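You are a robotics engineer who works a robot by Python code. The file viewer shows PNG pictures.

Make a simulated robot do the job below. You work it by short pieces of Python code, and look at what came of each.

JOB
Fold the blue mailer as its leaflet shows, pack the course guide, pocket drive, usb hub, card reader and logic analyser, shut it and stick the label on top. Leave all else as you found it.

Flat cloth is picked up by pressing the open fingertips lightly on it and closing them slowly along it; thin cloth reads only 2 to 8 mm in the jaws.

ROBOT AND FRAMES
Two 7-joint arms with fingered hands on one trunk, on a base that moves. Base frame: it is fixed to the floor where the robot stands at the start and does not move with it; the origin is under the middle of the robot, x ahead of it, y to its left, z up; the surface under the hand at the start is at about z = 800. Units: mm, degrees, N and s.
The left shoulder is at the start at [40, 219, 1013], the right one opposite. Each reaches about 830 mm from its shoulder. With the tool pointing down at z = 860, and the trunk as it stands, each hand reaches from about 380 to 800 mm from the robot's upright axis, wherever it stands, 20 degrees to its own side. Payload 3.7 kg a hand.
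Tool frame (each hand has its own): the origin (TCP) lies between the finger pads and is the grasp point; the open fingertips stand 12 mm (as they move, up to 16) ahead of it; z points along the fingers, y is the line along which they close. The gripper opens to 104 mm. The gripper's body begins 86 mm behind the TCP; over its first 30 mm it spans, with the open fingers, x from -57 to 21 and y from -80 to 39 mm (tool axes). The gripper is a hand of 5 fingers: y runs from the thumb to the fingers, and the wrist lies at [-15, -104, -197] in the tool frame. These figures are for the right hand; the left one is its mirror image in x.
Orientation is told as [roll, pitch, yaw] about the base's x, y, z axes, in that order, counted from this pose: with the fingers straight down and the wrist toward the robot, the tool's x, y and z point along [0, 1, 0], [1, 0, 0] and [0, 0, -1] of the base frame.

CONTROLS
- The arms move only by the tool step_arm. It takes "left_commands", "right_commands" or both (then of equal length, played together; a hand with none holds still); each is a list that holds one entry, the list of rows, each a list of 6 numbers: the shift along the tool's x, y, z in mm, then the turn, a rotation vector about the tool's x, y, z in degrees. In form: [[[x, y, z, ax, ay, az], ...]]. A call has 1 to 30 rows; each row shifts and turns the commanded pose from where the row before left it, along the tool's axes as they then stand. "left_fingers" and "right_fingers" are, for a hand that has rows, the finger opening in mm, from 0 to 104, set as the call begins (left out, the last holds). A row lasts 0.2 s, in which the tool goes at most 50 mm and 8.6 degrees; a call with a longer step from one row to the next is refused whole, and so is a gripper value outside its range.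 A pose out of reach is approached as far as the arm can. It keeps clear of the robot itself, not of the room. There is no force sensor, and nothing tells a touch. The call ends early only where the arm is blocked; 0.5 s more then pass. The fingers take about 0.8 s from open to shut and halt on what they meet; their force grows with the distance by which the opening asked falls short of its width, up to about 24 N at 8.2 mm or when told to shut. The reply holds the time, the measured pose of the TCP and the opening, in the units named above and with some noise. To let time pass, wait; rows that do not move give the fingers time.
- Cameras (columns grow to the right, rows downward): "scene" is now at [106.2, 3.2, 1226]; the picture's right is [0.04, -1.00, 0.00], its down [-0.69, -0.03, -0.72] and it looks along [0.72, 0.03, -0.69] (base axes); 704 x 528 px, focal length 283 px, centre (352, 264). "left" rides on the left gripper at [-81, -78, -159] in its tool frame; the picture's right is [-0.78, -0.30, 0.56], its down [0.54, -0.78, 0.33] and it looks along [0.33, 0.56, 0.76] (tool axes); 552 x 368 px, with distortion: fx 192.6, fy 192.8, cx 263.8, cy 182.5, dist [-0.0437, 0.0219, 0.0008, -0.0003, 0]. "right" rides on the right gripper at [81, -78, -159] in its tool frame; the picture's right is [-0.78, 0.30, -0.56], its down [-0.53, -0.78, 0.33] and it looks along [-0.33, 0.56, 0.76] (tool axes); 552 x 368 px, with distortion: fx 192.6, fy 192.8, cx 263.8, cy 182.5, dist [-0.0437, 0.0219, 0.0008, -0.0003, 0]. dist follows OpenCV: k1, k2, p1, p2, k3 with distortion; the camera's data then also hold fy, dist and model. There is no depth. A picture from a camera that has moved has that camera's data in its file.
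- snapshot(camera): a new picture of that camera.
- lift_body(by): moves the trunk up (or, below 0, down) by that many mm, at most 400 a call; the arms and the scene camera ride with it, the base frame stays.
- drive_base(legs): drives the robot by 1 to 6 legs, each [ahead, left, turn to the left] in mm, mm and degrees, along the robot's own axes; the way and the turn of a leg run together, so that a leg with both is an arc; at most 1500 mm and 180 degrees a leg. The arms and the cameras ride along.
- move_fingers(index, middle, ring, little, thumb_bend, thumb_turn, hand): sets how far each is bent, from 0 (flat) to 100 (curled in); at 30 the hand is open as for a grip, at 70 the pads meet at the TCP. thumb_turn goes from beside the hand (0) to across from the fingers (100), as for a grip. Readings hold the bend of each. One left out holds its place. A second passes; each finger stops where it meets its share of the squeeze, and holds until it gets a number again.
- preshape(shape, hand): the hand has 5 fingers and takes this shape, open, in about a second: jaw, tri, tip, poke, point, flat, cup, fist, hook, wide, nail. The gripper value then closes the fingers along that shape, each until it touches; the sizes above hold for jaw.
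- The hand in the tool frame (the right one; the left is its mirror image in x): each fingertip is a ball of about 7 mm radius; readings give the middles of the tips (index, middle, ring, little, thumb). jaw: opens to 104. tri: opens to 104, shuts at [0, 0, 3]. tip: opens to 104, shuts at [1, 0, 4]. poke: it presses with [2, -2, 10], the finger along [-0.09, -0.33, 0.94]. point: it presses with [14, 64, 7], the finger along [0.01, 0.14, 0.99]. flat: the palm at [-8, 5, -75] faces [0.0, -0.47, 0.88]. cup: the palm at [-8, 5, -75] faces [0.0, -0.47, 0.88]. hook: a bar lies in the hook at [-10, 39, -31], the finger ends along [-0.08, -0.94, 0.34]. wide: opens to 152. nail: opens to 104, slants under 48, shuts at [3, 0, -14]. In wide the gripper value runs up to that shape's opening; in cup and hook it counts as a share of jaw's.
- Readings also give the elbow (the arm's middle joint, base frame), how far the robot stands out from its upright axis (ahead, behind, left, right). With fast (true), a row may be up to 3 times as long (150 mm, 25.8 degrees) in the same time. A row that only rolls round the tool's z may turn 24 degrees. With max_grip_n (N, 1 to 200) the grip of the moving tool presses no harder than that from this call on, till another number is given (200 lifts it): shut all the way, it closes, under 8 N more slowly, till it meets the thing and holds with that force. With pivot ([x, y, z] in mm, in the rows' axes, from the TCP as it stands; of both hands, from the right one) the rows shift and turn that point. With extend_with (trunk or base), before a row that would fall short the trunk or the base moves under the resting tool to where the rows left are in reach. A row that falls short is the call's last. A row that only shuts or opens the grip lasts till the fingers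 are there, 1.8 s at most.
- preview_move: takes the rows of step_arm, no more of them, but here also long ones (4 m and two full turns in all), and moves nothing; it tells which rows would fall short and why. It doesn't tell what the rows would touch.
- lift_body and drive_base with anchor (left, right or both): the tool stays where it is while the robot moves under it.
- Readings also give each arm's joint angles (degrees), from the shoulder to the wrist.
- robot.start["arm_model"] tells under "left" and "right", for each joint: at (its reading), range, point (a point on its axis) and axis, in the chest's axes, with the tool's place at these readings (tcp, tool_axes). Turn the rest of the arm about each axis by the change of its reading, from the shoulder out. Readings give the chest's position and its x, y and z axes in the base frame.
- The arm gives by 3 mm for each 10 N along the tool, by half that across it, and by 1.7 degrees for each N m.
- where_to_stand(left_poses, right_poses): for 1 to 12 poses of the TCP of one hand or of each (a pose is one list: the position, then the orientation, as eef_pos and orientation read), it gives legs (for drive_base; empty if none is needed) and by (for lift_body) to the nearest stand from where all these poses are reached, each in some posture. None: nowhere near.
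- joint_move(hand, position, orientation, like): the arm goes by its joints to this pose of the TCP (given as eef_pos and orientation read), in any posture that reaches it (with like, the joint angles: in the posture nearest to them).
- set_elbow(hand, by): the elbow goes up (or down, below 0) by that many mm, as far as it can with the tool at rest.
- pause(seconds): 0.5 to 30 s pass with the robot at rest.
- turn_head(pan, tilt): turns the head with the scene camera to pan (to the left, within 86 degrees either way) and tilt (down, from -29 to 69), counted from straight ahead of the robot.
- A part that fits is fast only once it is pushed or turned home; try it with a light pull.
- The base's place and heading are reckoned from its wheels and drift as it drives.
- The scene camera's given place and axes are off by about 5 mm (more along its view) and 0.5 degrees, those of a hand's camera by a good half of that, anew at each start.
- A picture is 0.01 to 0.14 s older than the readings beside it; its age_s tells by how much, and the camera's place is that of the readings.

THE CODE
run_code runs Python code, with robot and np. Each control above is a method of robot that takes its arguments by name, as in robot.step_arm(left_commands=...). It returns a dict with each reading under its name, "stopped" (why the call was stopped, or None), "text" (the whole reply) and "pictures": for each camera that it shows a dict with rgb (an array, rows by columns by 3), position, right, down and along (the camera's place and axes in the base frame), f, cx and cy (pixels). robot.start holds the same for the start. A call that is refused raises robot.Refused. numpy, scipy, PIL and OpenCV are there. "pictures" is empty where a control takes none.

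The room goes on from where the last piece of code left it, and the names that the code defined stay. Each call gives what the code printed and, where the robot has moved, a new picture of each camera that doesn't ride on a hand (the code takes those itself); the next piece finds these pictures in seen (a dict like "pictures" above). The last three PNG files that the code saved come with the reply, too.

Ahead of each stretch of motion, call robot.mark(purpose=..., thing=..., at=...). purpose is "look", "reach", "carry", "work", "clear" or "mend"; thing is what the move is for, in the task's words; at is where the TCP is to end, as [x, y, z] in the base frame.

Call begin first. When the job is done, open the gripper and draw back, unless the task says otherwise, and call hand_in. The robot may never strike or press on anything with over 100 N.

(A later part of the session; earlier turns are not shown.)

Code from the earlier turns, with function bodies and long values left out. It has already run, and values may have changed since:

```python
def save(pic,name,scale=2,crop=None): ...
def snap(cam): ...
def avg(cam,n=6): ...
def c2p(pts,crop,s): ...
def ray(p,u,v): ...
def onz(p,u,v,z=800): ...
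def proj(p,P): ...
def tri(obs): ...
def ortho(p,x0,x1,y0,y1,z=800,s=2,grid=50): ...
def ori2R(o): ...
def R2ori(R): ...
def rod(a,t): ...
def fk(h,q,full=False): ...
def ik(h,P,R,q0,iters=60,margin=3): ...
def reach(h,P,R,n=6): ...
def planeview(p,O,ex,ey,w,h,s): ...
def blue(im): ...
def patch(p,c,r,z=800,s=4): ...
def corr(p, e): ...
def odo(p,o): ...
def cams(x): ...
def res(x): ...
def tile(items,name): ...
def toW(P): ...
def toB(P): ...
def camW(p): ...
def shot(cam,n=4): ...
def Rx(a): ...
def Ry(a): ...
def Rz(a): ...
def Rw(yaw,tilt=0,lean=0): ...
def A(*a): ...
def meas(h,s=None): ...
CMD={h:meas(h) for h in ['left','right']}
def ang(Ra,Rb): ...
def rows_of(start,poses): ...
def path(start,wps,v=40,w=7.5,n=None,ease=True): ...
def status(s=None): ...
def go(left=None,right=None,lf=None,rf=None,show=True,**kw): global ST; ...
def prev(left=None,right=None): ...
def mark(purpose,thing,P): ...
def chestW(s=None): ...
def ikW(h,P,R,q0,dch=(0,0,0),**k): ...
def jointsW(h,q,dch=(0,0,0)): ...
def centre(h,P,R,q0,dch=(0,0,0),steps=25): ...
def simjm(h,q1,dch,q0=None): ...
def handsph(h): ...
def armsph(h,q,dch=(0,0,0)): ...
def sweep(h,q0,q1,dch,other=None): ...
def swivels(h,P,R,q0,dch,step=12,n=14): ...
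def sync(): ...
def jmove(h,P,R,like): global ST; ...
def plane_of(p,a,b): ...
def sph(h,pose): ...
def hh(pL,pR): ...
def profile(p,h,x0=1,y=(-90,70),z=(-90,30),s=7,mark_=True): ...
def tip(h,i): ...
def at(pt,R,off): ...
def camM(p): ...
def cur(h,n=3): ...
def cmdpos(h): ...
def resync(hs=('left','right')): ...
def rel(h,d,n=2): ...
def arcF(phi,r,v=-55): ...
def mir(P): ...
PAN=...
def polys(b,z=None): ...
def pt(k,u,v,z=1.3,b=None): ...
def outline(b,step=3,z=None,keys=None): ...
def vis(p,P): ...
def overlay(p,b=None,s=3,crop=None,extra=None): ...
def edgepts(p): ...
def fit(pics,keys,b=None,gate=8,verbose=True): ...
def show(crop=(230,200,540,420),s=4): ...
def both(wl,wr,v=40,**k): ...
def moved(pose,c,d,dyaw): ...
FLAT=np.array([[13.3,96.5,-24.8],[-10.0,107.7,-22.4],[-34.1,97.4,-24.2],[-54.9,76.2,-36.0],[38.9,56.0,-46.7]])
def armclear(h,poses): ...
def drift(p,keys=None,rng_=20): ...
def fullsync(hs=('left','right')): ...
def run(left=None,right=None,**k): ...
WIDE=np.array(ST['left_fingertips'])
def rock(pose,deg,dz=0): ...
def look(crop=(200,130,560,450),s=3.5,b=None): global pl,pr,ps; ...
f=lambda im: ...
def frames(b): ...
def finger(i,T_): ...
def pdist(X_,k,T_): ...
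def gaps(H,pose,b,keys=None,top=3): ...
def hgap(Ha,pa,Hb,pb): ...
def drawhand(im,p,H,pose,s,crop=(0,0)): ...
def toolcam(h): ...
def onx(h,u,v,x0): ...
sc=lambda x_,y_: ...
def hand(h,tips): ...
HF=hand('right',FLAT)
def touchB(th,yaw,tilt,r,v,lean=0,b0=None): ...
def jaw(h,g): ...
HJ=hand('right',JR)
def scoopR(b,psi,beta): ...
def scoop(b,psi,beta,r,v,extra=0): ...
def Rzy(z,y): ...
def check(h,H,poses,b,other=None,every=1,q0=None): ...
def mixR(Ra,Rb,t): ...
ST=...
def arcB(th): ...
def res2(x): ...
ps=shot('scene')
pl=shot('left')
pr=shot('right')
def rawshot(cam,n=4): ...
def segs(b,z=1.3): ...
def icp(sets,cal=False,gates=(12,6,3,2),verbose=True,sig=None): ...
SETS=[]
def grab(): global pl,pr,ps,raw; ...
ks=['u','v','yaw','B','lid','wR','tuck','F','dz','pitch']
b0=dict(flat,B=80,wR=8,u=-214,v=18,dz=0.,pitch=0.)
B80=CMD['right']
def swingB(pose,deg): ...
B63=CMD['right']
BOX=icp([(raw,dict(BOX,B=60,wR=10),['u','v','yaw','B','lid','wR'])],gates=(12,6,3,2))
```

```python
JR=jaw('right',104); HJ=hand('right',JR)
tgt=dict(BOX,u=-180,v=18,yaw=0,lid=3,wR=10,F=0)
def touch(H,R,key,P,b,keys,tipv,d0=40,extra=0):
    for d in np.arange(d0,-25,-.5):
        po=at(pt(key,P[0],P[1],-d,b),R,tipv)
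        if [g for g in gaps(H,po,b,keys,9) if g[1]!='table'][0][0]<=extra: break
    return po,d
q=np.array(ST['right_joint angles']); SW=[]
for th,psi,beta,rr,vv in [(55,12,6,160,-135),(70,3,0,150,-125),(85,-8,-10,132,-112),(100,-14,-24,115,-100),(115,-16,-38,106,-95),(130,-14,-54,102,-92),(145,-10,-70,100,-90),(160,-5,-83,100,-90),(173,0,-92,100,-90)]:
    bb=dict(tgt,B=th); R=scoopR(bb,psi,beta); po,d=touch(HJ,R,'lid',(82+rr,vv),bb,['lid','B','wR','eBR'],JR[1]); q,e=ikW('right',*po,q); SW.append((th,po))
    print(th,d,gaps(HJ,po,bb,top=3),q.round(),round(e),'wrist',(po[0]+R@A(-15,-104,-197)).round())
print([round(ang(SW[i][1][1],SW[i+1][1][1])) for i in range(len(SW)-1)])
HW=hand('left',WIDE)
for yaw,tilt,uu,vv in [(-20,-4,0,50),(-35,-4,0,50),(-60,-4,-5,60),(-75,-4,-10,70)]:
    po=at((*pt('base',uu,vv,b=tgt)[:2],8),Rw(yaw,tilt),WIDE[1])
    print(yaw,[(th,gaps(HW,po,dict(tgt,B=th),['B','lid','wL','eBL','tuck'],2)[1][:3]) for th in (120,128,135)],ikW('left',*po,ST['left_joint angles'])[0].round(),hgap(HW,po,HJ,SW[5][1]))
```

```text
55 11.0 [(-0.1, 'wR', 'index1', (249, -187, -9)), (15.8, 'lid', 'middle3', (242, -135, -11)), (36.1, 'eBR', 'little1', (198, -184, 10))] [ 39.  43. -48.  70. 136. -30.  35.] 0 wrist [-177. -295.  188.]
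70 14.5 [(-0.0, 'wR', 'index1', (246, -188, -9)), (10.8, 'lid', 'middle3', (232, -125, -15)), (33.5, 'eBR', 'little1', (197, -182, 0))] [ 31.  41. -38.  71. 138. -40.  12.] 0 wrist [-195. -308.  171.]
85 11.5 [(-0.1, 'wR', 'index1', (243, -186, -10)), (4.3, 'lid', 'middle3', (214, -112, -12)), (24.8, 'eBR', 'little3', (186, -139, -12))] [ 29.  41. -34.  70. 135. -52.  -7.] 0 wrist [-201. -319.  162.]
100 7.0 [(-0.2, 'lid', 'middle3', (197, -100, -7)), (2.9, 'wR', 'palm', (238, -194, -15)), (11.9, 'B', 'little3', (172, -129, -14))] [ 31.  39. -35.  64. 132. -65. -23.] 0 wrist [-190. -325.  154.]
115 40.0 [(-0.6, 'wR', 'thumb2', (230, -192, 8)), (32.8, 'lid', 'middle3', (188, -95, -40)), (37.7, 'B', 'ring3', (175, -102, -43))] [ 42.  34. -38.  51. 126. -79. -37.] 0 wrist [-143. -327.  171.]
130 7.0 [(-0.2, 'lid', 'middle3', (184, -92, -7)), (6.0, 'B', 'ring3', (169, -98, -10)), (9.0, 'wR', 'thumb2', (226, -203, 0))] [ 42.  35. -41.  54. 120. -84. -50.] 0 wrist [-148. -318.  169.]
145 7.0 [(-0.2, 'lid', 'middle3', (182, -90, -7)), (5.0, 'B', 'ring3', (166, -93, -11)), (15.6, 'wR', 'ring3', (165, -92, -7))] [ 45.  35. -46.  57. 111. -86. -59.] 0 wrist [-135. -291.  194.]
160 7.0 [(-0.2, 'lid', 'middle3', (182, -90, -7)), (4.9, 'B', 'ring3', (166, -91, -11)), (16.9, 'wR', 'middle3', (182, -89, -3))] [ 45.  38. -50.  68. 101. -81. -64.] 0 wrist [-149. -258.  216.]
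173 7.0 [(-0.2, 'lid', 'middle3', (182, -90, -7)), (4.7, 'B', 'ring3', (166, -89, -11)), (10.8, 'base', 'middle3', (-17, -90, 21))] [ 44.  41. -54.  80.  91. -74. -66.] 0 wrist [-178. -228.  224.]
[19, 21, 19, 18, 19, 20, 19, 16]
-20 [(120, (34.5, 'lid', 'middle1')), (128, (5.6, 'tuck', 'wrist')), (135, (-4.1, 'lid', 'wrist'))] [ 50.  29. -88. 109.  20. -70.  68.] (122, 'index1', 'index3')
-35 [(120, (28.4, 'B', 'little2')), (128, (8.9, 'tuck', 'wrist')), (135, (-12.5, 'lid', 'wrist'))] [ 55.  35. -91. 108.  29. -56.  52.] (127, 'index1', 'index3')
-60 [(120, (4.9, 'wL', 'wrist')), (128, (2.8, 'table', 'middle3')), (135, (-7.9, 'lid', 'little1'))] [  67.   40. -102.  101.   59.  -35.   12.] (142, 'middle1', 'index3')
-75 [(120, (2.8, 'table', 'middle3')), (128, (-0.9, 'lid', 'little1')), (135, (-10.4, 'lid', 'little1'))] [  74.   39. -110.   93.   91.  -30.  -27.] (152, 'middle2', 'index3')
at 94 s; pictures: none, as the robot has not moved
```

```python
import inspect
names=['Rw','Rzy','mixR','at','tip','meas','cur','cmdpos','resync','fullsync','path','both','rel','go','run','prev','mark','status','jmove','ikW','centre','jointsW','armsph','armclear','check','snap','avg','shot','grab','look','show','overlay','ortho','planeview','tile','save','proj','ray','onz','tri','drift','frames','pt','fit','icp','jaw','hand','gaps','hgap','drawhand','scoopR','scoop','touch','swingB','rock']
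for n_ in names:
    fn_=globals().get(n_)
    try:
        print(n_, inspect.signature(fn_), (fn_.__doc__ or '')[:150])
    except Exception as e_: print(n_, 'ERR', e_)
print(BOX); print(PAN)
grab()
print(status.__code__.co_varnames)
```

```text
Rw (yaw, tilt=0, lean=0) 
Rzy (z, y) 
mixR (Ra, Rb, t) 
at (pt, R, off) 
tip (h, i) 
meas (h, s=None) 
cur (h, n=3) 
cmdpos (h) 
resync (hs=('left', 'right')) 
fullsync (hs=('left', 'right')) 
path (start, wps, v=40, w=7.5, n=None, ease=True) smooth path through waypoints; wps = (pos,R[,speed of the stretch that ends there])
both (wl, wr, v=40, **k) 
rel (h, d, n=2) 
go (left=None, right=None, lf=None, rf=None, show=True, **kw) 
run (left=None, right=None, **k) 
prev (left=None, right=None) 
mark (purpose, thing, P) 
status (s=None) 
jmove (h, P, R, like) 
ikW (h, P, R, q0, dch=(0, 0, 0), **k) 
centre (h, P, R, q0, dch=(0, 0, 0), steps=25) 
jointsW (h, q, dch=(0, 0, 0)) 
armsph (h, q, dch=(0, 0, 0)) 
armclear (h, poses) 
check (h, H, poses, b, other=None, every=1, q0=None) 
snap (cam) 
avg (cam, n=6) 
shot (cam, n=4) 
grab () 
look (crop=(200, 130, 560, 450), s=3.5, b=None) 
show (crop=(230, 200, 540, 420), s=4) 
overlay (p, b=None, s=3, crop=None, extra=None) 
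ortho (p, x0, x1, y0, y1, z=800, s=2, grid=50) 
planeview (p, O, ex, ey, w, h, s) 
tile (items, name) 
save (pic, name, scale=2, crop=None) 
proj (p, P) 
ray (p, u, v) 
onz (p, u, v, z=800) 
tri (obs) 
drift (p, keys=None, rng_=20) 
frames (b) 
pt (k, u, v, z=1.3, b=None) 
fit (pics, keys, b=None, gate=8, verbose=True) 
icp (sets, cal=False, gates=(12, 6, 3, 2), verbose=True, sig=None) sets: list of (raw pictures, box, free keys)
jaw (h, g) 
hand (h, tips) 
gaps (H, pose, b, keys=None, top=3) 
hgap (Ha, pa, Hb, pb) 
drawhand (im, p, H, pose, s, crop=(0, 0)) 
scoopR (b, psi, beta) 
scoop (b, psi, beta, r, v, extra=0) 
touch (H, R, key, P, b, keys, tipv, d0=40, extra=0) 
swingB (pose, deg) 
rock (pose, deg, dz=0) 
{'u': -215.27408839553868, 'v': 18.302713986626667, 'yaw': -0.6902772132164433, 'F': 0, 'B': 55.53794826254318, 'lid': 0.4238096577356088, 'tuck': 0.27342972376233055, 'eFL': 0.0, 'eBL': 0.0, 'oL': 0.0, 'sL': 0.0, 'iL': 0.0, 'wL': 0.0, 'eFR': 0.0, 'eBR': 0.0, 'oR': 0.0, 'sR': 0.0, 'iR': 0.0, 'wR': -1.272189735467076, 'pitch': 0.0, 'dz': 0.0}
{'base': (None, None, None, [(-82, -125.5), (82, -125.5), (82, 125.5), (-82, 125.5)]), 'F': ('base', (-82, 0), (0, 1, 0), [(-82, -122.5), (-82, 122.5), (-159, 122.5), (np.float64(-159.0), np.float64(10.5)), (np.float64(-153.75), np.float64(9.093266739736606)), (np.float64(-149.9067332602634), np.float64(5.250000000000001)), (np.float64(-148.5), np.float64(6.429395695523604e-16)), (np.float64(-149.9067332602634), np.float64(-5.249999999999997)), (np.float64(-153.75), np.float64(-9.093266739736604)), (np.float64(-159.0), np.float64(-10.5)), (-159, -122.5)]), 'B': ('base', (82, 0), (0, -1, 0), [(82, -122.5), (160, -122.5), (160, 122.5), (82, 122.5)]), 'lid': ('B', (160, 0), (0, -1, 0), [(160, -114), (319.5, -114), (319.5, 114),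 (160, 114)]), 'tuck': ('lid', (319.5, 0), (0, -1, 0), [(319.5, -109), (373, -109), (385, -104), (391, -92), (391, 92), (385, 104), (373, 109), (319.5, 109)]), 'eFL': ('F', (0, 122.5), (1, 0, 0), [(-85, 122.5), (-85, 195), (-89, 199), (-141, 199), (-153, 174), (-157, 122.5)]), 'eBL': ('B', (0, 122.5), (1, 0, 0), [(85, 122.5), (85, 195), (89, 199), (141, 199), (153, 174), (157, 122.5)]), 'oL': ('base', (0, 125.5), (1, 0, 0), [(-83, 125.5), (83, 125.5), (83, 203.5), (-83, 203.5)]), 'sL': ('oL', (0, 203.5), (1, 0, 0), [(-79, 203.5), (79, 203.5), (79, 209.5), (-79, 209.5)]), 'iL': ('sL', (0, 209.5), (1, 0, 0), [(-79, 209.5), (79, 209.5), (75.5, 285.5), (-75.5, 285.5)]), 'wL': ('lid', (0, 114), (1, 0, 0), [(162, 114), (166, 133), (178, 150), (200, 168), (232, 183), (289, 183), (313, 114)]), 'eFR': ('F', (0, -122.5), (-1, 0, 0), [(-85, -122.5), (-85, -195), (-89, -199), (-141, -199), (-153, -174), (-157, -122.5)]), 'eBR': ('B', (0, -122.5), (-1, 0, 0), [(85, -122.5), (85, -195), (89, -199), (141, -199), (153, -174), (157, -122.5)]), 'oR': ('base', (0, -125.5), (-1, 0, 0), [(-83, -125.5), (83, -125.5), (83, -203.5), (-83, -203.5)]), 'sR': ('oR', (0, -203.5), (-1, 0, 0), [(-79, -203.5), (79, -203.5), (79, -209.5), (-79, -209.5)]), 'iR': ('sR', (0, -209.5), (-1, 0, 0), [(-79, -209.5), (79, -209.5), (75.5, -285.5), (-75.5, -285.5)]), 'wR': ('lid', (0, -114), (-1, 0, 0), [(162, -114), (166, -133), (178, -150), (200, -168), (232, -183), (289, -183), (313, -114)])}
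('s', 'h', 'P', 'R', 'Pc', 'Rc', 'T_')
at 94 s; pictures: none, as the robot has not moved
```

```python
import dis
look()
save(pr,'pr_now.png',2); save(pl,'pl_now.png',2)
print(CMD)
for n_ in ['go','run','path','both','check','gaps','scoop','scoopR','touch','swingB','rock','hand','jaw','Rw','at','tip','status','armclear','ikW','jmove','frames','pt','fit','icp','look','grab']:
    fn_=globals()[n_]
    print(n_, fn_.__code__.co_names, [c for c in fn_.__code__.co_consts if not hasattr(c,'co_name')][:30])
print(SW); print(JR); print(tgt)
```

```text
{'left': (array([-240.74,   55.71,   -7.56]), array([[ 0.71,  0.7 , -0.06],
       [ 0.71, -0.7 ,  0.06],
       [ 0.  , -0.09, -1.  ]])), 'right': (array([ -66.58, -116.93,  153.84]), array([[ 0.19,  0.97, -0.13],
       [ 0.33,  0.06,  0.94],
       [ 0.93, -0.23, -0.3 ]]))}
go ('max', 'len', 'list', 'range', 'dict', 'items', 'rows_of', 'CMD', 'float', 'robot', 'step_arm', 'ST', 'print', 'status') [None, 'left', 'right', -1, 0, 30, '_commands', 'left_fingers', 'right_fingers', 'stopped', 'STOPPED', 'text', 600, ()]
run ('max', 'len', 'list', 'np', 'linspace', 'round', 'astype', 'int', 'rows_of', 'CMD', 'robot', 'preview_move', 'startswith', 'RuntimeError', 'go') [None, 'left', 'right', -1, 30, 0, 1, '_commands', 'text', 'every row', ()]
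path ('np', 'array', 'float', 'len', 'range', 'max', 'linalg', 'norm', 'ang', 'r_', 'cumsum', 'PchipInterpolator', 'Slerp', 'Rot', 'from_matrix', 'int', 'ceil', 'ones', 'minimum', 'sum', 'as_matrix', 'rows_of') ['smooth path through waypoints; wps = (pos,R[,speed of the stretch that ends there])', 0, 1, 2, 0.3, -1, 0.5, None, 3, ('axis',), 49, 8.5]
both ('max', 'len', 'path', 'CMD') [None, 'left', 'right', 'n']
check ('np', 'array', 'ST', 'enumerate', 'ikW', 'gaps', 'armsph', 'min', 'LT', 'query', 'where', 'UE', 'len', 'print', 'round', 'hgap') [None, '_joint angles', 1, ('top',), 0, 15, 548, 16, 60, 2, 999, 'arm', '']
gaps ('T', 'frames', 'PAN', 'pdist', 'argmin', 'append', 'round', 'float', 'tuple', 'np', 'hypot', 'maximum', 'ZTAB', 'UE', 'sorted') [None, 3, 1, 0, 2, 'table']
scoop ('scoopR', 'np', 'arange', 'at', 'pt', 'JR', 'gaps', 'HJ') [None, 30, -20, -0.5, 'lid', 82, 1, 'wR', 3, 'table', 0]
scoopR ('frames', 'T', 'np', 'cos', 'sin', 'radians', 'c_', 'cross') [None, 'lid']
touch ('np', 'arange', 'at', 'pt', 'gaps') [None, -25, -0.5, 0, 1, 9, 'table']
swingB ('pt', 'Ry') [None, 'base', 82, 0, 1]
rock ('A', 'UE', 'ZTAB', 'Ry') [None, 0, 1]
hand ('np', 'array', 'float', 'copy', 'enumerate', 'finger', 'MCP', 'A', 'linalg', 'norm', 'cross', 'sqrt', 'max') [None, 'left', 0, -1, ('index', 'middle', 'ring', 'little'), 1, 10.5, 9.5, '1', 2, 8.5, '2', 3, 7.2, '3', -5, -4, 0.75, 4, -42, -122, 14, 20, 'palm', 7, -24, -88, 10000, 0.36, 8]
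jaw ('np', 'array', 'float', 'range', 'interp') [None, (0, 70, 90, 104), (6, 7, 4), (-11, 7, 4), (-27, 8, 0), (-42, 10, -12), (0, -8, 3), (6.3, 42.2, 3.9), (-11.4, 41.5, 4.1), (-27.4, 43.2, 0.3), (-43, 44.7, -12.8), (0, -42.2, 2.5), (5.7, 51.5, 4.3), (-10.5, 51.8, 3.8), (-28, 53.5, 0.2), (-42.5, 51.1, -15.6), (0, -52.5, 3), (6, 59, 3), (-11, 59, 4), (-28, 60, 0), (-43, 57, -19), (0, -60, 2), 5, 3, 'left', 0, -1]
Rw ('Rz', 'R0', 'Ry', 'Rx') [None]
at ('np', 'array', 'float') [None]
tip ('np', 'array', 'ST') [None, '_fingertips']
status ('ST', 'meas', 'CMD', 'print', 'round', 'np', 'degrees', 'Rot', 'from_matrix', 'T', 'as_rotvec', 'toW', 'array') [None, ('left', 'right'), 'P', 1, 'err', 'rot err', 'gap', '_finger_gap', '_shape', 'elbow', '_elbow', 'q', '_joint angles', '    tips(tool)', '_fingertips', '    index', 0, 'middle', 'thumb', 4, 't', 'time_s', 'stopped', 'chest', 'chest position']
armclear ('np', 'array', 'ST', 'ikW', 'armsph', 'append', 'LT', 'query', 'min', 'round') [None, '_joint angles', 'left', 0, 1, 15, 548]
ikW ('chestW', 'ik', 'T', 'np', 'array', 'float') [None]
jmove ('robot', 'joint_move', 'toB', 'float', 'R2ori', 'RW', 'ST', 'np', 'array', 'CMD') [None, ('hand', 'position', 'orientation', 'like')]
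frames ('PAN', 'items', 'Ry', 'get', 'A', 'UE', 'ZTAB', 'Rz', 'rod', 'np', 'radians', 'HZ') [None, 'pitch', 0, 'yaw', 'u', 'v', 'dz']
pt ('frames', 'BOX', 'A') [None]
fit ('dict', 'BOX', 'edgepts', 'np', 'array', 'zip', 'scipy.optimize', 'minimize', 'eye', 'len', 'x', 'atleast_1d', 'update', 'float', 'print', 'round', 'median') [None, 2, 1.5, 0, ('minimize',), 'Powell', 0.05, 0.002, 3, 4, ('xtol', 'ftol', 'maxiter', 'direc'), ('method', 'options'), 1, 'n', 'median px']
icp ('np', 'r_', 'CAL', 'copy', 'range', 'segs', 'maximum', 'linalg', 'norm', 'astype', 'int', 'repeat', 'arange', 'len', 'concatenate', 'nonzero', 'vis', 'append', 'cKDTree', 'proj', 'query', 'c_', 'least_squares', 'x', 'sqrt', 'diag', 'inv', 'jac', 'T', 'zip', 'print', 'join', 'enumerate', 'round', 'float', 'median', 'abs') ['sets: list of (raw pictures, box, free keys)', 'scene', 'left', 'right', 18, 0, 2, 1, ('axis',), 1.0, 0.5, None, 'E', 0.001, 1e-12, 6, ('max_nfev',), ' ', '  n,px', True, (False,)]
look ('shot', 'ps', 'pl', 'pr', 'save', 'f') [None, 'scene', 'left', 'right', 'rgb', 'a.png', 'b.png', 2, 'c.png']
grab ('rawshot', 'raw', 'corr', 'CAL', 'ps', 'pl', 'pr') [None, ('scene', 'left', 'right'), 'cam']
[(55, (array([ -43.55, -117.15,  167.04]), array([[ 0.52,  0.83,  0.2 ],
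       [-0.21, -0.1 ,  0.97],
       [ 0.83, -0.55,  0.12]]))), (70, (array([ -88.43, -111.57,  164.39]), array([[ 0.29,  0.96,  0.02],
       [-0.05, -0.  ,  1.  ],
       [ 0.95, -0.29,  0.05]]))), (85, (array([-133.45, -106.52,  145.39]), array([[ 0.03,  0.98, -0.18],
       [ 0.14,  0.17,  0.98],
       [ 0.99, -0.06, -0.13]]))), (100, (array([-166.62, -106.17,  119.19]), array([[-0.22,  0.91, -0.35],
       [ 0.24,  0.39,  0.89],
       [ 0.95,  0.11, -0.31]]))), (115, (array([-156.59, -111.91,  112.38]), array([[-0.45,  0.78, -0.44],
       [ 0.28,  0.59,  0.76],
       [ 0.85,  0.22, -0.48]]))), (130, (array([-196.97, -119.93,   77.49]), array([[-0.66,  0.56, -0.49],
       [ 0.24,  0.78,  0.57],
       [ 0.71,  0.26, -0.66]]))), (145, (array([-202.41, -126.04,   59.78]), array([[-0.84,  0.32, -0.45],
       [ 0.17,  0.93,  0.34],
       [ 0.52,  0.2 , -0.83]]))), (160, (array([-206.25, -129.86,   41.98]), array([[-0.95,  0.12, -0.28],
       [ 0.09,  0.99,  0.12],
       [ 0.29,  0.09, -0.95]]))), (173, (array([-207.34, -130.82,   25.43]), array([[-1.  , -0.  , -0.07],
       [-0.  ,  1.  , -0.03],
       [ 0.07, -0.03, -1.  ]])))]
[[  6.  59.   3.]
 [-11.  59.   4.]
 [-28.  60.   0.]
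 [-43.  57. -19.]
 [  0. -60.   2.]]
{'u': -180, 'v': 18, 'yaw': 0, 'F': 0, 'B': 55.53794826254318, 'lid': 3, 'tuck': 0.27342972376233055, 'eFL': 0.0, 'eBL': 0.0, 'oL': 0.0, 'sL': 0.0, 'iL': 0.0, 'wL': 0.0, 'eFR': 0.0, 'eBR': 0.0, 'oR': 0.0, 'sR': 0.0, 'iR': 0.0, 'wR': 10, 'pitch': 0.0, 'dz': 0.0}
at 94 s; pictures: c.png, pr_now.png, pl_now.png
```

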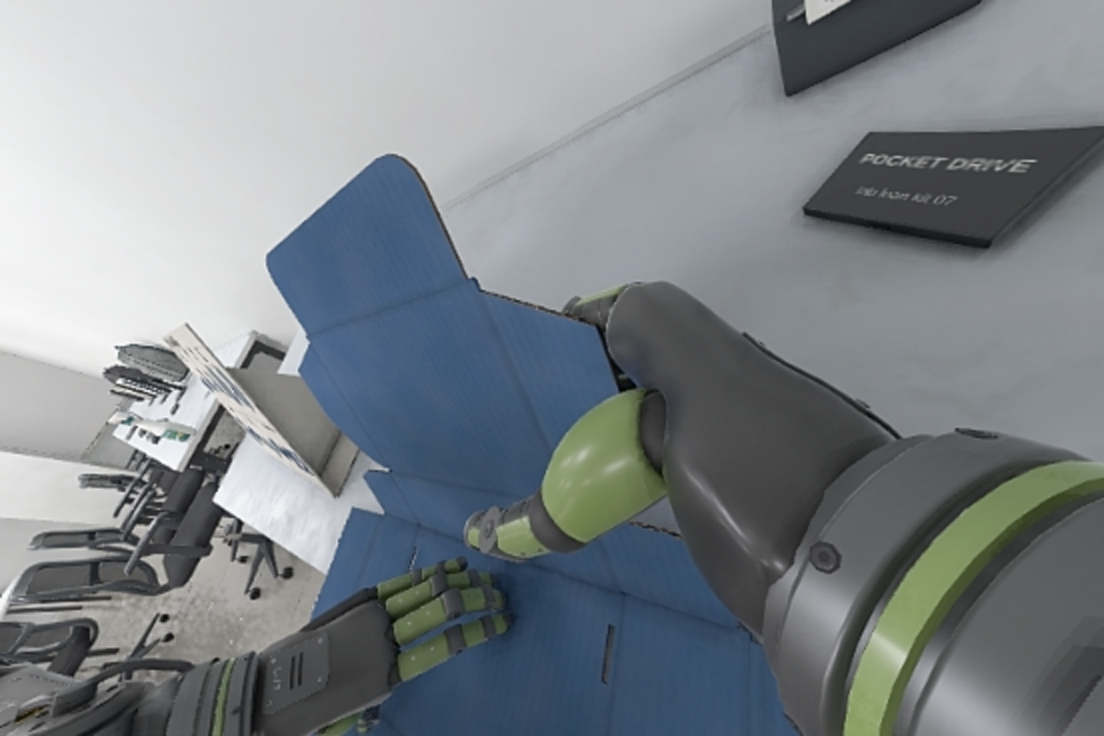

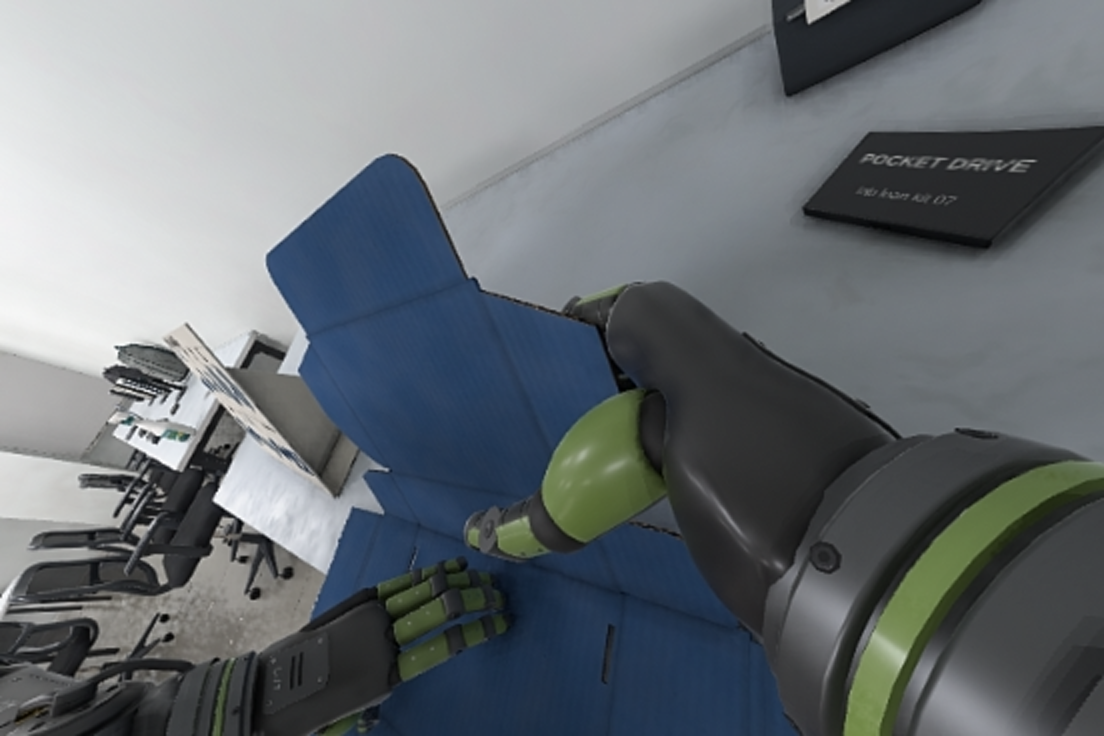

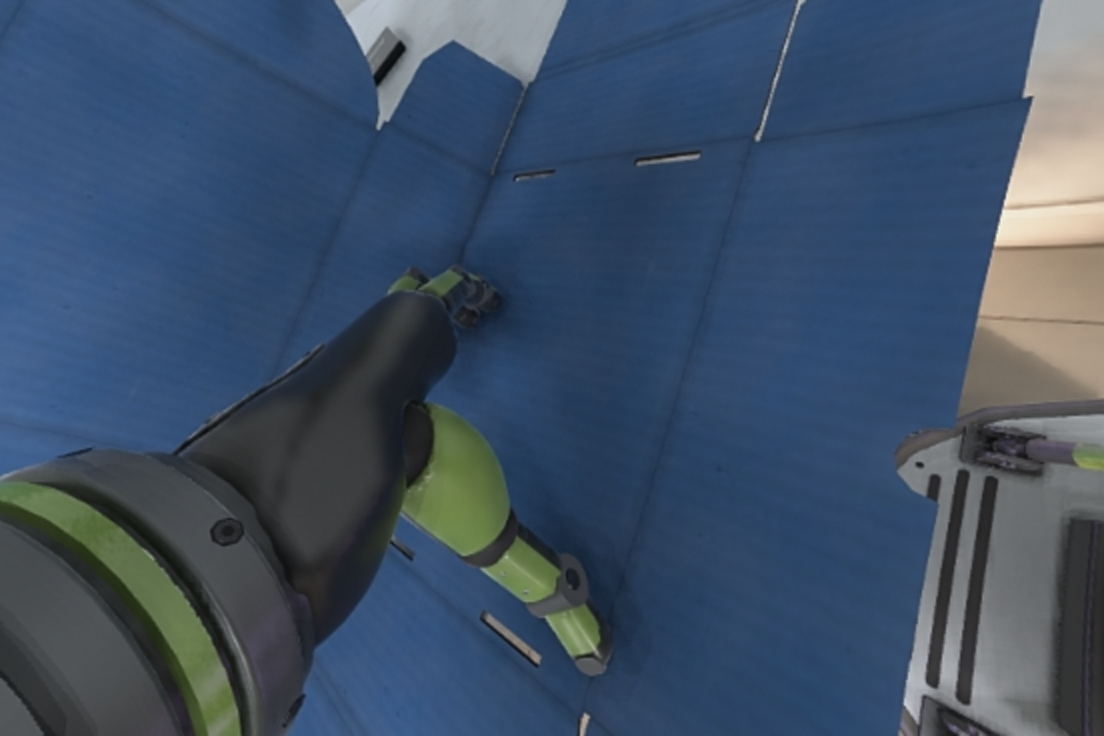

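```python
grab()
save(ps,'a.png',2)
status()
from PIL import Image
im_=overlay(ps,BOX,3,(150,100,600,480))
print(type(im_))
import os
print([x for x in os.listdir('.') if x.endswith('.png')])
```

```text
left P [-238.2   53.8   -1.2] err [ 2.5 -1.9  6.4] rot err [-1.5 -1.6 -0.1] gap 151.7 wide elbow [-373.  408.  272.] q [57.7, 26.7, -93.1, 100.0, 35.0, -51.0, 42.6]
    tips(tool) [[-6.8, 83.3, -13.8], [11.4, 84.1, -13.4], [27.6, 83.1, -16.6], [44.9, 77.4, -36.8], [-0.2, -84.1, -15.0]]
    index [-183.8  -10.4    8.5] middle [-170.4    1.9    8.1] thumb [-297.2  112.5   17.9]
right P [ -65.1 -116.2  154.4] err [1.5 0.7 0.6] rot err [ 0.1 -0.5  0. ] gap 78.1 jaw elbow [-432. -358.  272.] q [47.0, 42.0, -50.3, 63.4, 125.8, -47.2, 10.6]
    tips(tool) [[6.0, 46.7, 4.4], [-11.1, 46.8, 3.9], [-27.6, 47.6, 0.0], [-43.8, 49.1, -14.8], [-0.2, -47.4, 2.5]]
    index [ -19.  -107.1  148.5] middle [ -22.  -113.1  132.8] thumb [-111.6 -116.9  163.7]
t 94.4 stopped None chest [-660.    61.8  427.2]
<class 'numpy.ndarray'>
['leaf2.png', 's3.png', 'or.png', 's0.png', 'leaf.png', 'l2.png', 'ol.png', 'a.png', 'leaf1.png', 'o0.png', 'c.png', 's2.png', 's1.png', 'o1.png', 'l0.png', 's0c.png', 'pl_now.png', 'r2.png', 'r0.png', 'pr_now.png', 'b.png']
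at 94 s; pictures: a.png
```

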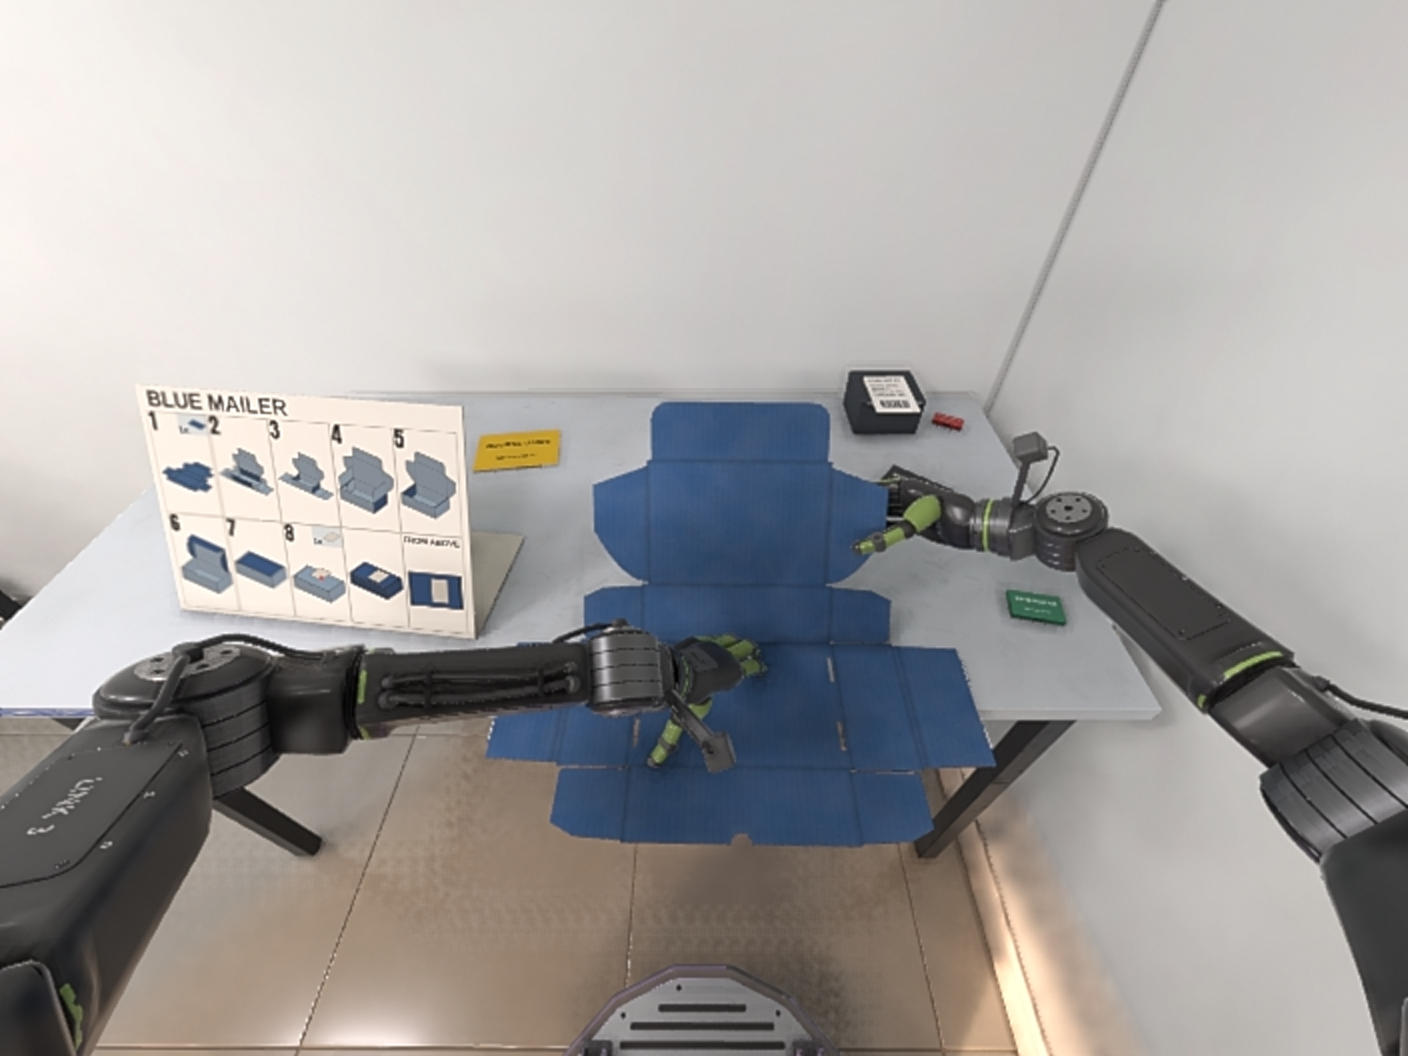

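```python
import time; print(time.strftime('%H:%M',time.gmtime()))
print(type(HF), HF.keys() if isinstance(HF,dict) else len(HF))
print(FLAT); print(WIDE)
hl_=HF['left'] if isinstance(HF,dict) else HF
print(type(hl_)); 
try:
    print([ (np.shape(x)) for x in hl_])
except Exception as e_: print(e_)
print(hl_)
print(robot.start['arm_model']['left'])
ql=np.array(ST['left_joint angles']); print(ikW('left',*CMD['left'],ql))
print(gaps(HW['left'],meas('left'),BOX))
print(Rw(0,20),Rw(0,0,20))
```

```text
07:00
<class 'tuple'> 2
[[ 13.3  96.5 -24.8]
 [-10.  107.7 -22.4]
 [-34.1  97.4 -24.2]
 [-54.9  76.2 -36. ]
 [ 38.9  56.  -46.7]]
[[ -6.1  82.3 -13.4]
 [  9.7  82.7 -13.2]
 [ 27.6  83.1 -16.6]
 [ 44.9  77.4 -36.8]
 [ -0.6 -84.7 -14.4]]
<class 'tuple'>
[(110, 4), (110,)]
(array([[   7.  ,   27.  ,  -76.  ,   10.5 ],
       [   7.52,   33.73,  -73.11,   10.33],
       [   8.04,   40.47,  -70.23,   10.17],
       [   8.56,   47.2 ,  -67.34,   10.  ],
       [   9.08,   53.94,  -64.46,    9.83],
       [   9.6 ,   60.67,  -61.57,    9.67],
       [  10.11,   67.41,  -58.68,    9.5 ],
       [  10.11,   67.41,  -58.68,    9.5 ],
       [  10.78,   74.09,  -52.18,    9.17],
       [  11.44,   80.78,  -45.68,    8.83],
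       [  12.1 ,   87.46,  -39.18,    8.5 ],
       [  12.1 ,   87.46,  -39.18,    8.5 ],
       [  13.3 ,   96.5 ,  -24.8 ,    7.2 ],
       [   7.  ,   22.  ,  -80.  ,   14.  ],
       [   6.04,   11.33,  -87.  ,   15.  ],
       [   5.08,    0.67,  -94.  ,   16.  ],
       [   4.12,  -10.  , -101.  ,   17.  ],
       [   3.17,  -20.67, -108.  ,   18.  ],
       [   2.21,  -31.33, -115.  ,   19.  ],
       [   1.25,  -42.  , -122.  ,   20.  ],
       [ -10.  ,   30.  ,  -78.  ,   10.5 ],
       [ -10.  ,   37.19,  -74.92,   10.33],
       [ -10.  ,   44.39,  -71.83,   10.17],
       [ -10.  ,   51.58,  -68.75,   10.  ],
       [ -10.  ,   58.78,  -65.66,    9.83],
       [ -10.  ,   65.97,  -62.58,    9.67],
       [ -10.  ,   73.17,  -59.49,    9.5 ],
       [ -10.  ,   73.17,  -59.49,    9.5 ],
       [ -10.  ,   78.9 ,  -54.29,    9.25],
       [ -10.  ,   84.64,  -49.09,    9.  ],
       [ -10.  ,   90.37,  -43.88,    8.75],
       [ -10.  ,   96.11,  -38.68,    8.5 ],
       [ -10.  ,   96.11,  -38.68,    8.5 ],
       [ -10.  ,  101.91,  -30.54,    7.85],
       [ -10.  ,  107.7 ,  -22.4 ,    7.2 ],
       [ -10.  ,   25.  ,  -82.  ,   14.  ],
       [ -10.25,   13.83,  -88.67,   15.  ],
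       [ -10.5 ,    2.67,  -95.33,   16.  ],
       [ -10.75,   -8.5 , -102.  ,   17.  ],
       [ -11.  ,  -19.67, -108.67,   18.  ],
       [ -11.25,  -30.83, -115.33,   19.  ],
       [ -11.5 ,  -42.  , -122.  ,   20.  ],
       [ -27.  ,   27.  ,  -78.  ,   10.5 ],
       [ -27.58,   33.96,  -75.17,   10.33],
       [ -28.16,   40.91,  -72.34,   10.17],
       [ -28.74,   47.87,  -69.51,   10.  ],
       [ -29.32,   54.83,  -66.68,    9.83],
       [ -29.89,   61.78,  -63.85,    9.67],
       [ -30.47,   68.74,  -61.02,    9.5 ],
       [ -30.47,   68.74,  -61.02,    9.5 ],
       [ -31.22,   75.45,  -54.04,    9.17],
       [ -31.96,   82.16,  -47.06,    8.83],
       [ -32.71,   88.87,  -40.08,    8.5 ],
       [ -32.71,   88.87,  -40.08,    8.5 ],
       [ -33.41,   93.13,  -32.14,    7.85],
       [ -34.1 ,   97.4 ,  -24.2 ,    7.2 ],
       [ -27.  ,   22.  ,  -82.  ,   14.  ],
       [ -26.54,   11.33,  -88.67,   15.  ],
       [ -26.08,    0.67,  -95.33,   16.  ],
       [ -25.62,  -10.  , -102.  ,   17.  ],
       [ -25.17,  -20.67, -108.67,   18.  ],
       [ -24.71,  -31.33, -115.33,   19.  ],
       [ -24.25,  -42.  , -122.  ,   20.  ],
       [ -44.  ,   20.  ,  -80.  ,   10.5 ],
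       [ -45.06,   26.63,  -77.18,   10.3 ],
       [ -46.12,   33.26,  -74.35,   10.1 ],
       [ -47.18,   39.9 ,  -71.53,    9.9 ],
       [ -48.24,   46.53,  -68.7 ,    9.7 ],
       [ -49.3 ,   53.16,  -65.88,    9.5 ],
       [ -49.3 ,   53.16,  -65.88,    9.5 ],
       [ -50.92,   60.8 ,  -57.94,    9.  ],
       [ -52.54,   68.44,  -50.01,    8.5 ],
       [ -52.54,   68.44,  -50.01,    8.5 ],
       [ -54.9 ,   76.2 ,  -36.  ,    7.2 ],
       [ -44.  ,   15.  ,  -84.  ,   14.  ],
       [ -42.83,    5.5 ,  -90.33,   15.  ],
       [ -41.67,   -4.  ,  -96.67,   16.  ],
       [ -40.5 ,  -13.5 , -103.  ,   17.  ],
       [ -39.33,  -23.  , -109.33,   18.  ],
       [ -38.17,  -32.5 , -115.67,   19.  ],
       [ -37.  ,  -42.  , -122.  ,   20.  ],
       [   7.  ,  -24.  ,  -88.  ,   16.  ],
       [  10.91,  -17.6 ,  -84.7 ,   15.2 ],
       [  14.82,  -11.2 ,  -81.39,   14.4 ],
       [  18.74,   -4.8 ,  -78.09,   13.6 ],
       [  22.65,    1.6 ,  -74.78,   12.8 ],
       [  26.56,    8.  ,  -71.48,   12.  ],
       [  26.56,    8.  ,  -71.48,   10.5 ],
       [  29.73,   15.2 ,  -67.76,   10.5 ],
       [  32.9 ,   22.4 ,  -64.05,   10.5 ],
       [  36.07,   29.6 ,  -60.33,   10.5 ],
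       [  39.24,   36.8 ,  -56.61,   10.5 ],
       [  39.24,   36.8 ,  -56.61,    9.5 ],
       [  39.07,   46.4 ,  -51.66,    8.65],
       [  38.9 ,   56.  ,  -46.7 ,    7.8 ],
       [ -15.  ,  -62.  , -141.  ,   40.  ],
       [ -15.  ,  -76.  , -159.67,   42.67],
       [ -15.  ,  -90.  , -178.33,   45.33],
       [ -15.  , -104.  , -197.  ,   48.  ],
       [  20.  ,  -80.  , -163.  ,    8.  ],
       [  26.88,  -80.  , -163.  ,    8.  ],
       [  33.75,  -80.  , -163.  ,    8.  ],
       [  40.62,  -80.  , -163.  ,    8.  ],
       [  47.5 ,  -80.  , -163.  ,    8.  ],
       [  54.38,  -80.  , -163.  ,    8.  ],
       [  61.25,  -80.  , -163.  ,    8.  ],
       [  68.12,  -80.  , -163.  ,    8.  ],
       [  75.  ,  -80.  , -163.  ,    8.  ],
       [  81.  ,  -80.  , -161.  ,   22.  ],
       [  86.  ,  -87.  , -171.  ,   22.  ]]), ['index1', 'index1', 'index1', 'index1', 'index1', 'index1', 'index1', 'index2', 'index2', 'index2', 'index2', 'index3', 'index3', 'palm', 'palm', 'palm', 'palm', 'palm', 'palm', 'palm', 'middle1', 'middle1', 'middle1', 'middle1', 'middle1', 'middle1', 'middle1', 'middle2', 'middle2', 'middle2', 'middle2', 'middle2', 'middle3', 'middle3', 'middle3', 'palm', 'palm', 'palm', 'palm', 'palm', 'palm', 'palm', 'ring1', 'ring1', 'ring1', 'ring1', 'ring1', 'ring1', 'ring1', 'ring2', 'ring2', 'ring2', 'ring2', 'ring3', 'ring3', 'ring3', 'palm', 'palm', 'palm', 'palm', 'palm', 'palm', 'palm', 'little1', 'little1', 'little1', 'little1', 'little1', 'little1', 'little2', 'little2', 'little2', 'little3', 'little3', 'palm', 'palm', 'palm', 'palm', 'palm', 'palm', 'palm', 'thenar', 'thenar', 'thenar', 'thenar', 'thenar', 'thenar', 'thumb2', 'thumb2', 'thumb2', 'thumb2', 'thumb2', 'thumb3', 'thumb3', 'thumb3', 'wrist', 'wrist', 'wrist', 'wrist', 'bracket',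 'bracket', 'bracket', 'bracket', 'bracket', 'bracket', 'bracket', 'bracket', 'bracket', 'cam', 'cam'])
{'at': [-25.42, 133.24, 34.86, 125.66, 86.04, -51.78, 71.13], 'range': [[-66.0, 170.0], [-23.0, 147.0], [-147.0, 147.0], [2.0, 144.0], [-164.0, 164.0], [-115.0, 115.0], [-172.0, 172.0]], 'point': [[39.0, 150.6, 0.6], [39.0, 219.1, 0.6], [66.9, 288.4, 59.6], [150.5, 442.3, 197.5], [219.9, 380.0, 175.9], [334.7, 232.1, 108.1], [367.8, 232.1, 64.2]], 'axis': [[0.0, -1.0, -0.0001], [0.9036, 0.0, -0.4283], [-0.2934, -0.7284, -0.6191], [0.2605, 0.5622, -0.7849], [-0.5763, 0.7428, 0.3408], [-0.7548, -0.3239, -0.5704], [-0.6027, -0.0008, 0.798]], 'slides': [False, False, False, False, False, False, False], 'tcp': [439.4, 217.2, -89.1], 'tool_axes': [[-0.001, 1.0, 0.0003], [1.0, 0.001, 0.0011], [0.0011, 0.0003, -1.0]]}
(array([ 58.09,  25.8 , -93.78,  98.36,  37.29, -51.67,  41.46]), np.float64(0.256572960841792))
Traceback (most recent call last):
  File "code76", line 12, in <module>
    print(gaps(HW['left'],meas('left'),BOX))
               ~~^^^^^^^^
TypeError: tuple indices must be integers or slices, not str
at 94 s; pictures: none, as the robot has not moved
```

```python
print(HW[0][12], HJ[0][12])
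FLATL=FLAT*[-1,1,1]
HFL=hand('left',FLATL); print(HFL[0][12])
print(Rw(0,20).round(2),Rw(0,0,20).round(2))
ql=np.array(ST['left_joint angles']); qr=np.array(ST['right_joint angles'])
T0=dict(tgt)
def thmax(H,pose,b):
    for th in range(100,178,2):
        g=gaps(H,pose,dict(b,B=th,lid=3,wL=0,wR=0),keys=['B','lid','tuck','wL','wR','eBL','eBR'],top=3)
        g=[x for x in g if 'table' not in x]
        if g[0][0]<4: return th,g[0]
    return 178,None
print(gaps(HW,meas('left'),BOX))
for yaw_ in (-15,-30,-45,-60):
  for tl in (-50,-40,-30,30,40,50):
    R_=Rw(yaw_,tl)
    fd=R_@A([0,0.88,0.47])
    if fd[2]<-0.6: continue
    P_=at(pt('base',-30,-10,0,T0)*[1,1,0]+[0,0,8.5],R_,FLATL[1])
    q_,e_=ikW('left',P_,R_,ql)
    print(yaw_,tl,'finger incl',round(np.degrees(np.arcsin(-fd[2]))),thmax(HFL,(P_,R_),T0),q_.round(),round(e_,1),gaps(HFL,(P_,R_),T0,keys=['base','F'],top=2))
```

```text
[ -6.1  82.3 -13.4   7.2] [ 6.  59.   3.   7.2]
[-13.3  96.5 -24.8   7.2]
[[ 0.    0.94  0.34]
 [ 1.    0.    0.  ]
 [ 0.    0.34 -0.94]] [[ 0.    1.    0.  ]
 [ 0.94  0.    0.34]
 [ 0.34  0.   -0.94]]
[(0.2, 'base', 'middle3', (43, -16, 10)), (2.8, 'table', 'middle3'), (8.9, 'F', 'thumb3', (-84, 93, 19))]
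Traceback (most recent call last):
  File "code77", line 17, in <module>
    fd=R_@A([0,0.88,0.47])
       ~~^~~~~~~~~~~~~~~~~
ValueError: matmul: Input operand 1 has a mismatch in its core dimension 0, with gufunc signature (n?,k),(k,m?)->(n?,m?) (size 1 is different from 3)
at 94 s; pictures: none, as the robot has not moved
```

```python
for yaw_ in (-15,-30,-45,-60):
  for tl in (20,12,5,0):
    R_=Rw(yaw_,tl)
    fd=R_@A(0,0.88,0.47)
    P_=at(pt('base',-30,-10,0,T0)*[1,1,0]+[0,0,8.5],R_,FLATL[1])
    q_,e_=ikW('left',P_,R_,ql)
    print(yaw_,tl,'finger incl',round(np.degrees(np.arcsin(-fd[2]))),thmax(HFL,(P_,R_),T0),q_.round(),round(e_,1),gaps(HFL,(P_,R_),T0,keys=['base','F'],top=3))
```

```text
Traceback (most recent call last):
  File "code78", line 6, in <module>
    q_,e_=ikW('left',P_,R_,ql)
          ~~~^^^^^^^^^^^^^^^^^
  File "code15", line 5, in ikW
    c,C=chestW(); return ik(h,C.T@(np.array(P,float)-c-dch),C.T@R,q0,**k)
                                   ~~~~~~~~^^^^^^^^^
ValueError: setting an array element with a sequence. The requested array has an inhomogeneous shape after 2 dimensions. The detected shape was (2, 3) + inhomogeneous part.
at 94 s; pictures: none, as the robot has not moved
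```

```python
for yaw_ in (-15,-30,-45,-60):
  for tl in (20,12,5,0):
    R_=Rw(yaw_,tl)
    fd=R_@A(0,0.88,0.47)
    P_,_=at(pt('base',-30,-10,0,T0)*[1,1,0]+[0,0,8.5],R_,FLATL[1])
    q_,e_=ikW('left',P_,R_,ql)
    print(yaw_,tl,'finger incl',round(np.degrees(np.arcsin(-fd[2]))),thmax(HFL,(P_,R_),T0),q_.round(),round(e_,1),gaps(HFL,(P_,R_),T0,keys=['base','F'],top=3))
```

```text
-15 20 finger incl 8 (158, (-1.0, 'tuck', 'wrist', (412, 52, 39))) [ 26.  19. -89. 102. -31. -70.  85.] 0.0 [(-1.1, 'base', 'ring3', (-34, 16, 9)), (1.5, 'table', 'ring3'), (5.3, 'F', 'thumb3', (-98, -43, 16))]
-15 12 finger incl 16 (152, (0.1, 'tuck', 'wrist', (409, 49, 41))) [ 32.  19. -90. 106. -17. -76.  81.] 0.1 [(0.3, 'base', 'ring3', (-34, 16, 10)), (2.9, 'table', 'ring3'), (13.1, 'F', 'thumb3', (-96, -43, 24))]
-15 5 finger incl 23 (148, (-5.6, 'tuck', 'wrist', (407, 45, 36))) [ 37.  19. -91. 109.  -4. -80.  79.] 0.0 [(0.7, 'base', 'middle3', (-30, -10, 10)), (3.3, 'table', 'middle3'), (19.8, 'F', 'thumb3', (-94, -43, 30))]
-15 0 finger incl 28 (144, (-4.1, 'tuck', 'wrist', (404, 42, 39))) [ 41.  18. -90. 110.   4. -82.  78.] 0.0 [(0.7, 'base', 'middle3', (-30, -10, 10)), (3.3, 'table', 'middle3'), (24.4, 'F', 'thumb3', (-93, -44, 35))]
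-30 20 finger incl 8 (156, (-3.0, 'tuck', 'wrist', (389, 104, 42))) [ 27.  30. -86. 105. -27. -51.  76.] 0.2 [(-1.1, 'base', 'ring3', (-27, 16, 9)), (1.5, 'table', 'ring3'), (5.3, 'F', 'thumb3', (-104, -24, 16))]
-30 12 finger incl 16 (150, (-5.2, 'tuck', 'wrist', (409, 107, 36))) [ 34.  29. -90. 110. -11. -58.  71.] 0.0 [(0.3, 'base', 'ring3', (-27, 16, 10)), (2.9, 'table', 'ring3'), (13.1, 'F', 'thumb3', (-103, -25, 24))]
-30 5 finger incl 23 (144, (-3.6, 'tuck', 'wrist', (407, 100, 40))) [ 41.  28. -91. 112.   2. -64.  68.] 0.1 [(0.7, 'base', 'middle3', (-30, -10, 10)), (3.3, 'table', 'middle3'), (19.8, 'F', 'thumb3', (-101, -26, 30))]
-30 0 finger incl 28 (140, (-3.3, 'tuck', 'wrist', (406, 93, 42))) [ 45.  27. -92. 113.  11. -67.  66.] 0.0 [(0.7, 'base', 'middle3', (-30, -10, 10)), (3.3, 'table', 'middle3'), (24.3, 'F', 'index3', (-51, -25, 13))]
-45 20 finger incl 8 (156, (2.4, 'tuck', 'wrist', (338, 135, 36))) [ 30.  37. -83. 103. -15. -30.  62.] 0.1 [(-1.1, 'base', 'ring3', (-20, 14, 9)), (1.5, 'table', 'ring3'), (5.3, 'F', 'thumb3', (-105, -4, 16))]
-45 12 finger incl 16 (148, (3.9, 'tuck', 'wrist', (357, 141, 37))) [ 39.  37. -90. 108.   1. -39.  56.] 0.1 [(0.3, 'base', 'ring3', (-20, 14, 10)), (2.9, 'table', 'ring3'), (13.1, 'F', 'thumb3', (-104, -5, 24))]
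-45 5 finger incl 23 (142, (-1.0, 'tuck', 'wrist', (378, 142, 32))) [ 47.  36. -93. 110.  13. -46.  53.] 0.0 [(0.7, 'base', 'middle3', (-30, -10, 10)), (3.3, 'table', 'middle3'), (19.8, 'F', 'thumb3', (-102, -7, 30))]
-45 0 finger incl 28 (136, (2.2, 'tuck', 'wrist', (378, 133, 43))) [ 51.  34. -94. 111.  22. -51.  50.] 0.1 [(0.7, 'base', 'middle3', (-30, -10, 10)), (3.3, 'table', 'middle3'), (21.4, 'F', 'index3', (-54, -19, 13))]
-60 20 finger incl 8 (148, (3.4, 'wL', 'wrist', (309, 183, 45))) [ 42.  40. -91.  96.  12. -10.  38.] 0.0 [(-1.1, 'base', 'ring3', (-14, 11, 9)), (1.5, 'table', 'ring3'), (5.3, 'F', 'thumb3', (-101, 15, 16))]
-60 12 finger incl 16 (142, (1.2, 'wL', 'wrist', (316, 173, 41))) [ 50.  40. -97. 101.  24. -20.  33.] 0.0 [(0.3, 'base', 'ring3', (-14, 11, 10)), (2.9, 'table', 'ring3'), (13.1, 'F', 'thumb3', (-100, 14, 24))]
-60 5 finger incl 23 (136, (3.3, 'wL', 'wrist', (322, 161, 42))) [ 56.  38. -99. 104.  35. -30.  29.] 0.0 [(0.7, 'base', 'middle3', (-30, -10, 10)), (3.3, 'table', 'middle3'), (19.7, 'F', 'index3', (-56, -12, 12))]
-60 0 finger incl 28 (134, (-1.7, 'wL', 'wrist', (328, 152, 34))) [  59.   37. -100.  105.   41.  -36.   26.] 0.0 [(0.7, 'base', 'middle3', (-30, -10, 10)), (3.3, 'table', 'middle3'), (20.2, 'F', 'index3', (-56, -12, 13))]
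at 94 s; pictures: none, as the robot has not moved
```

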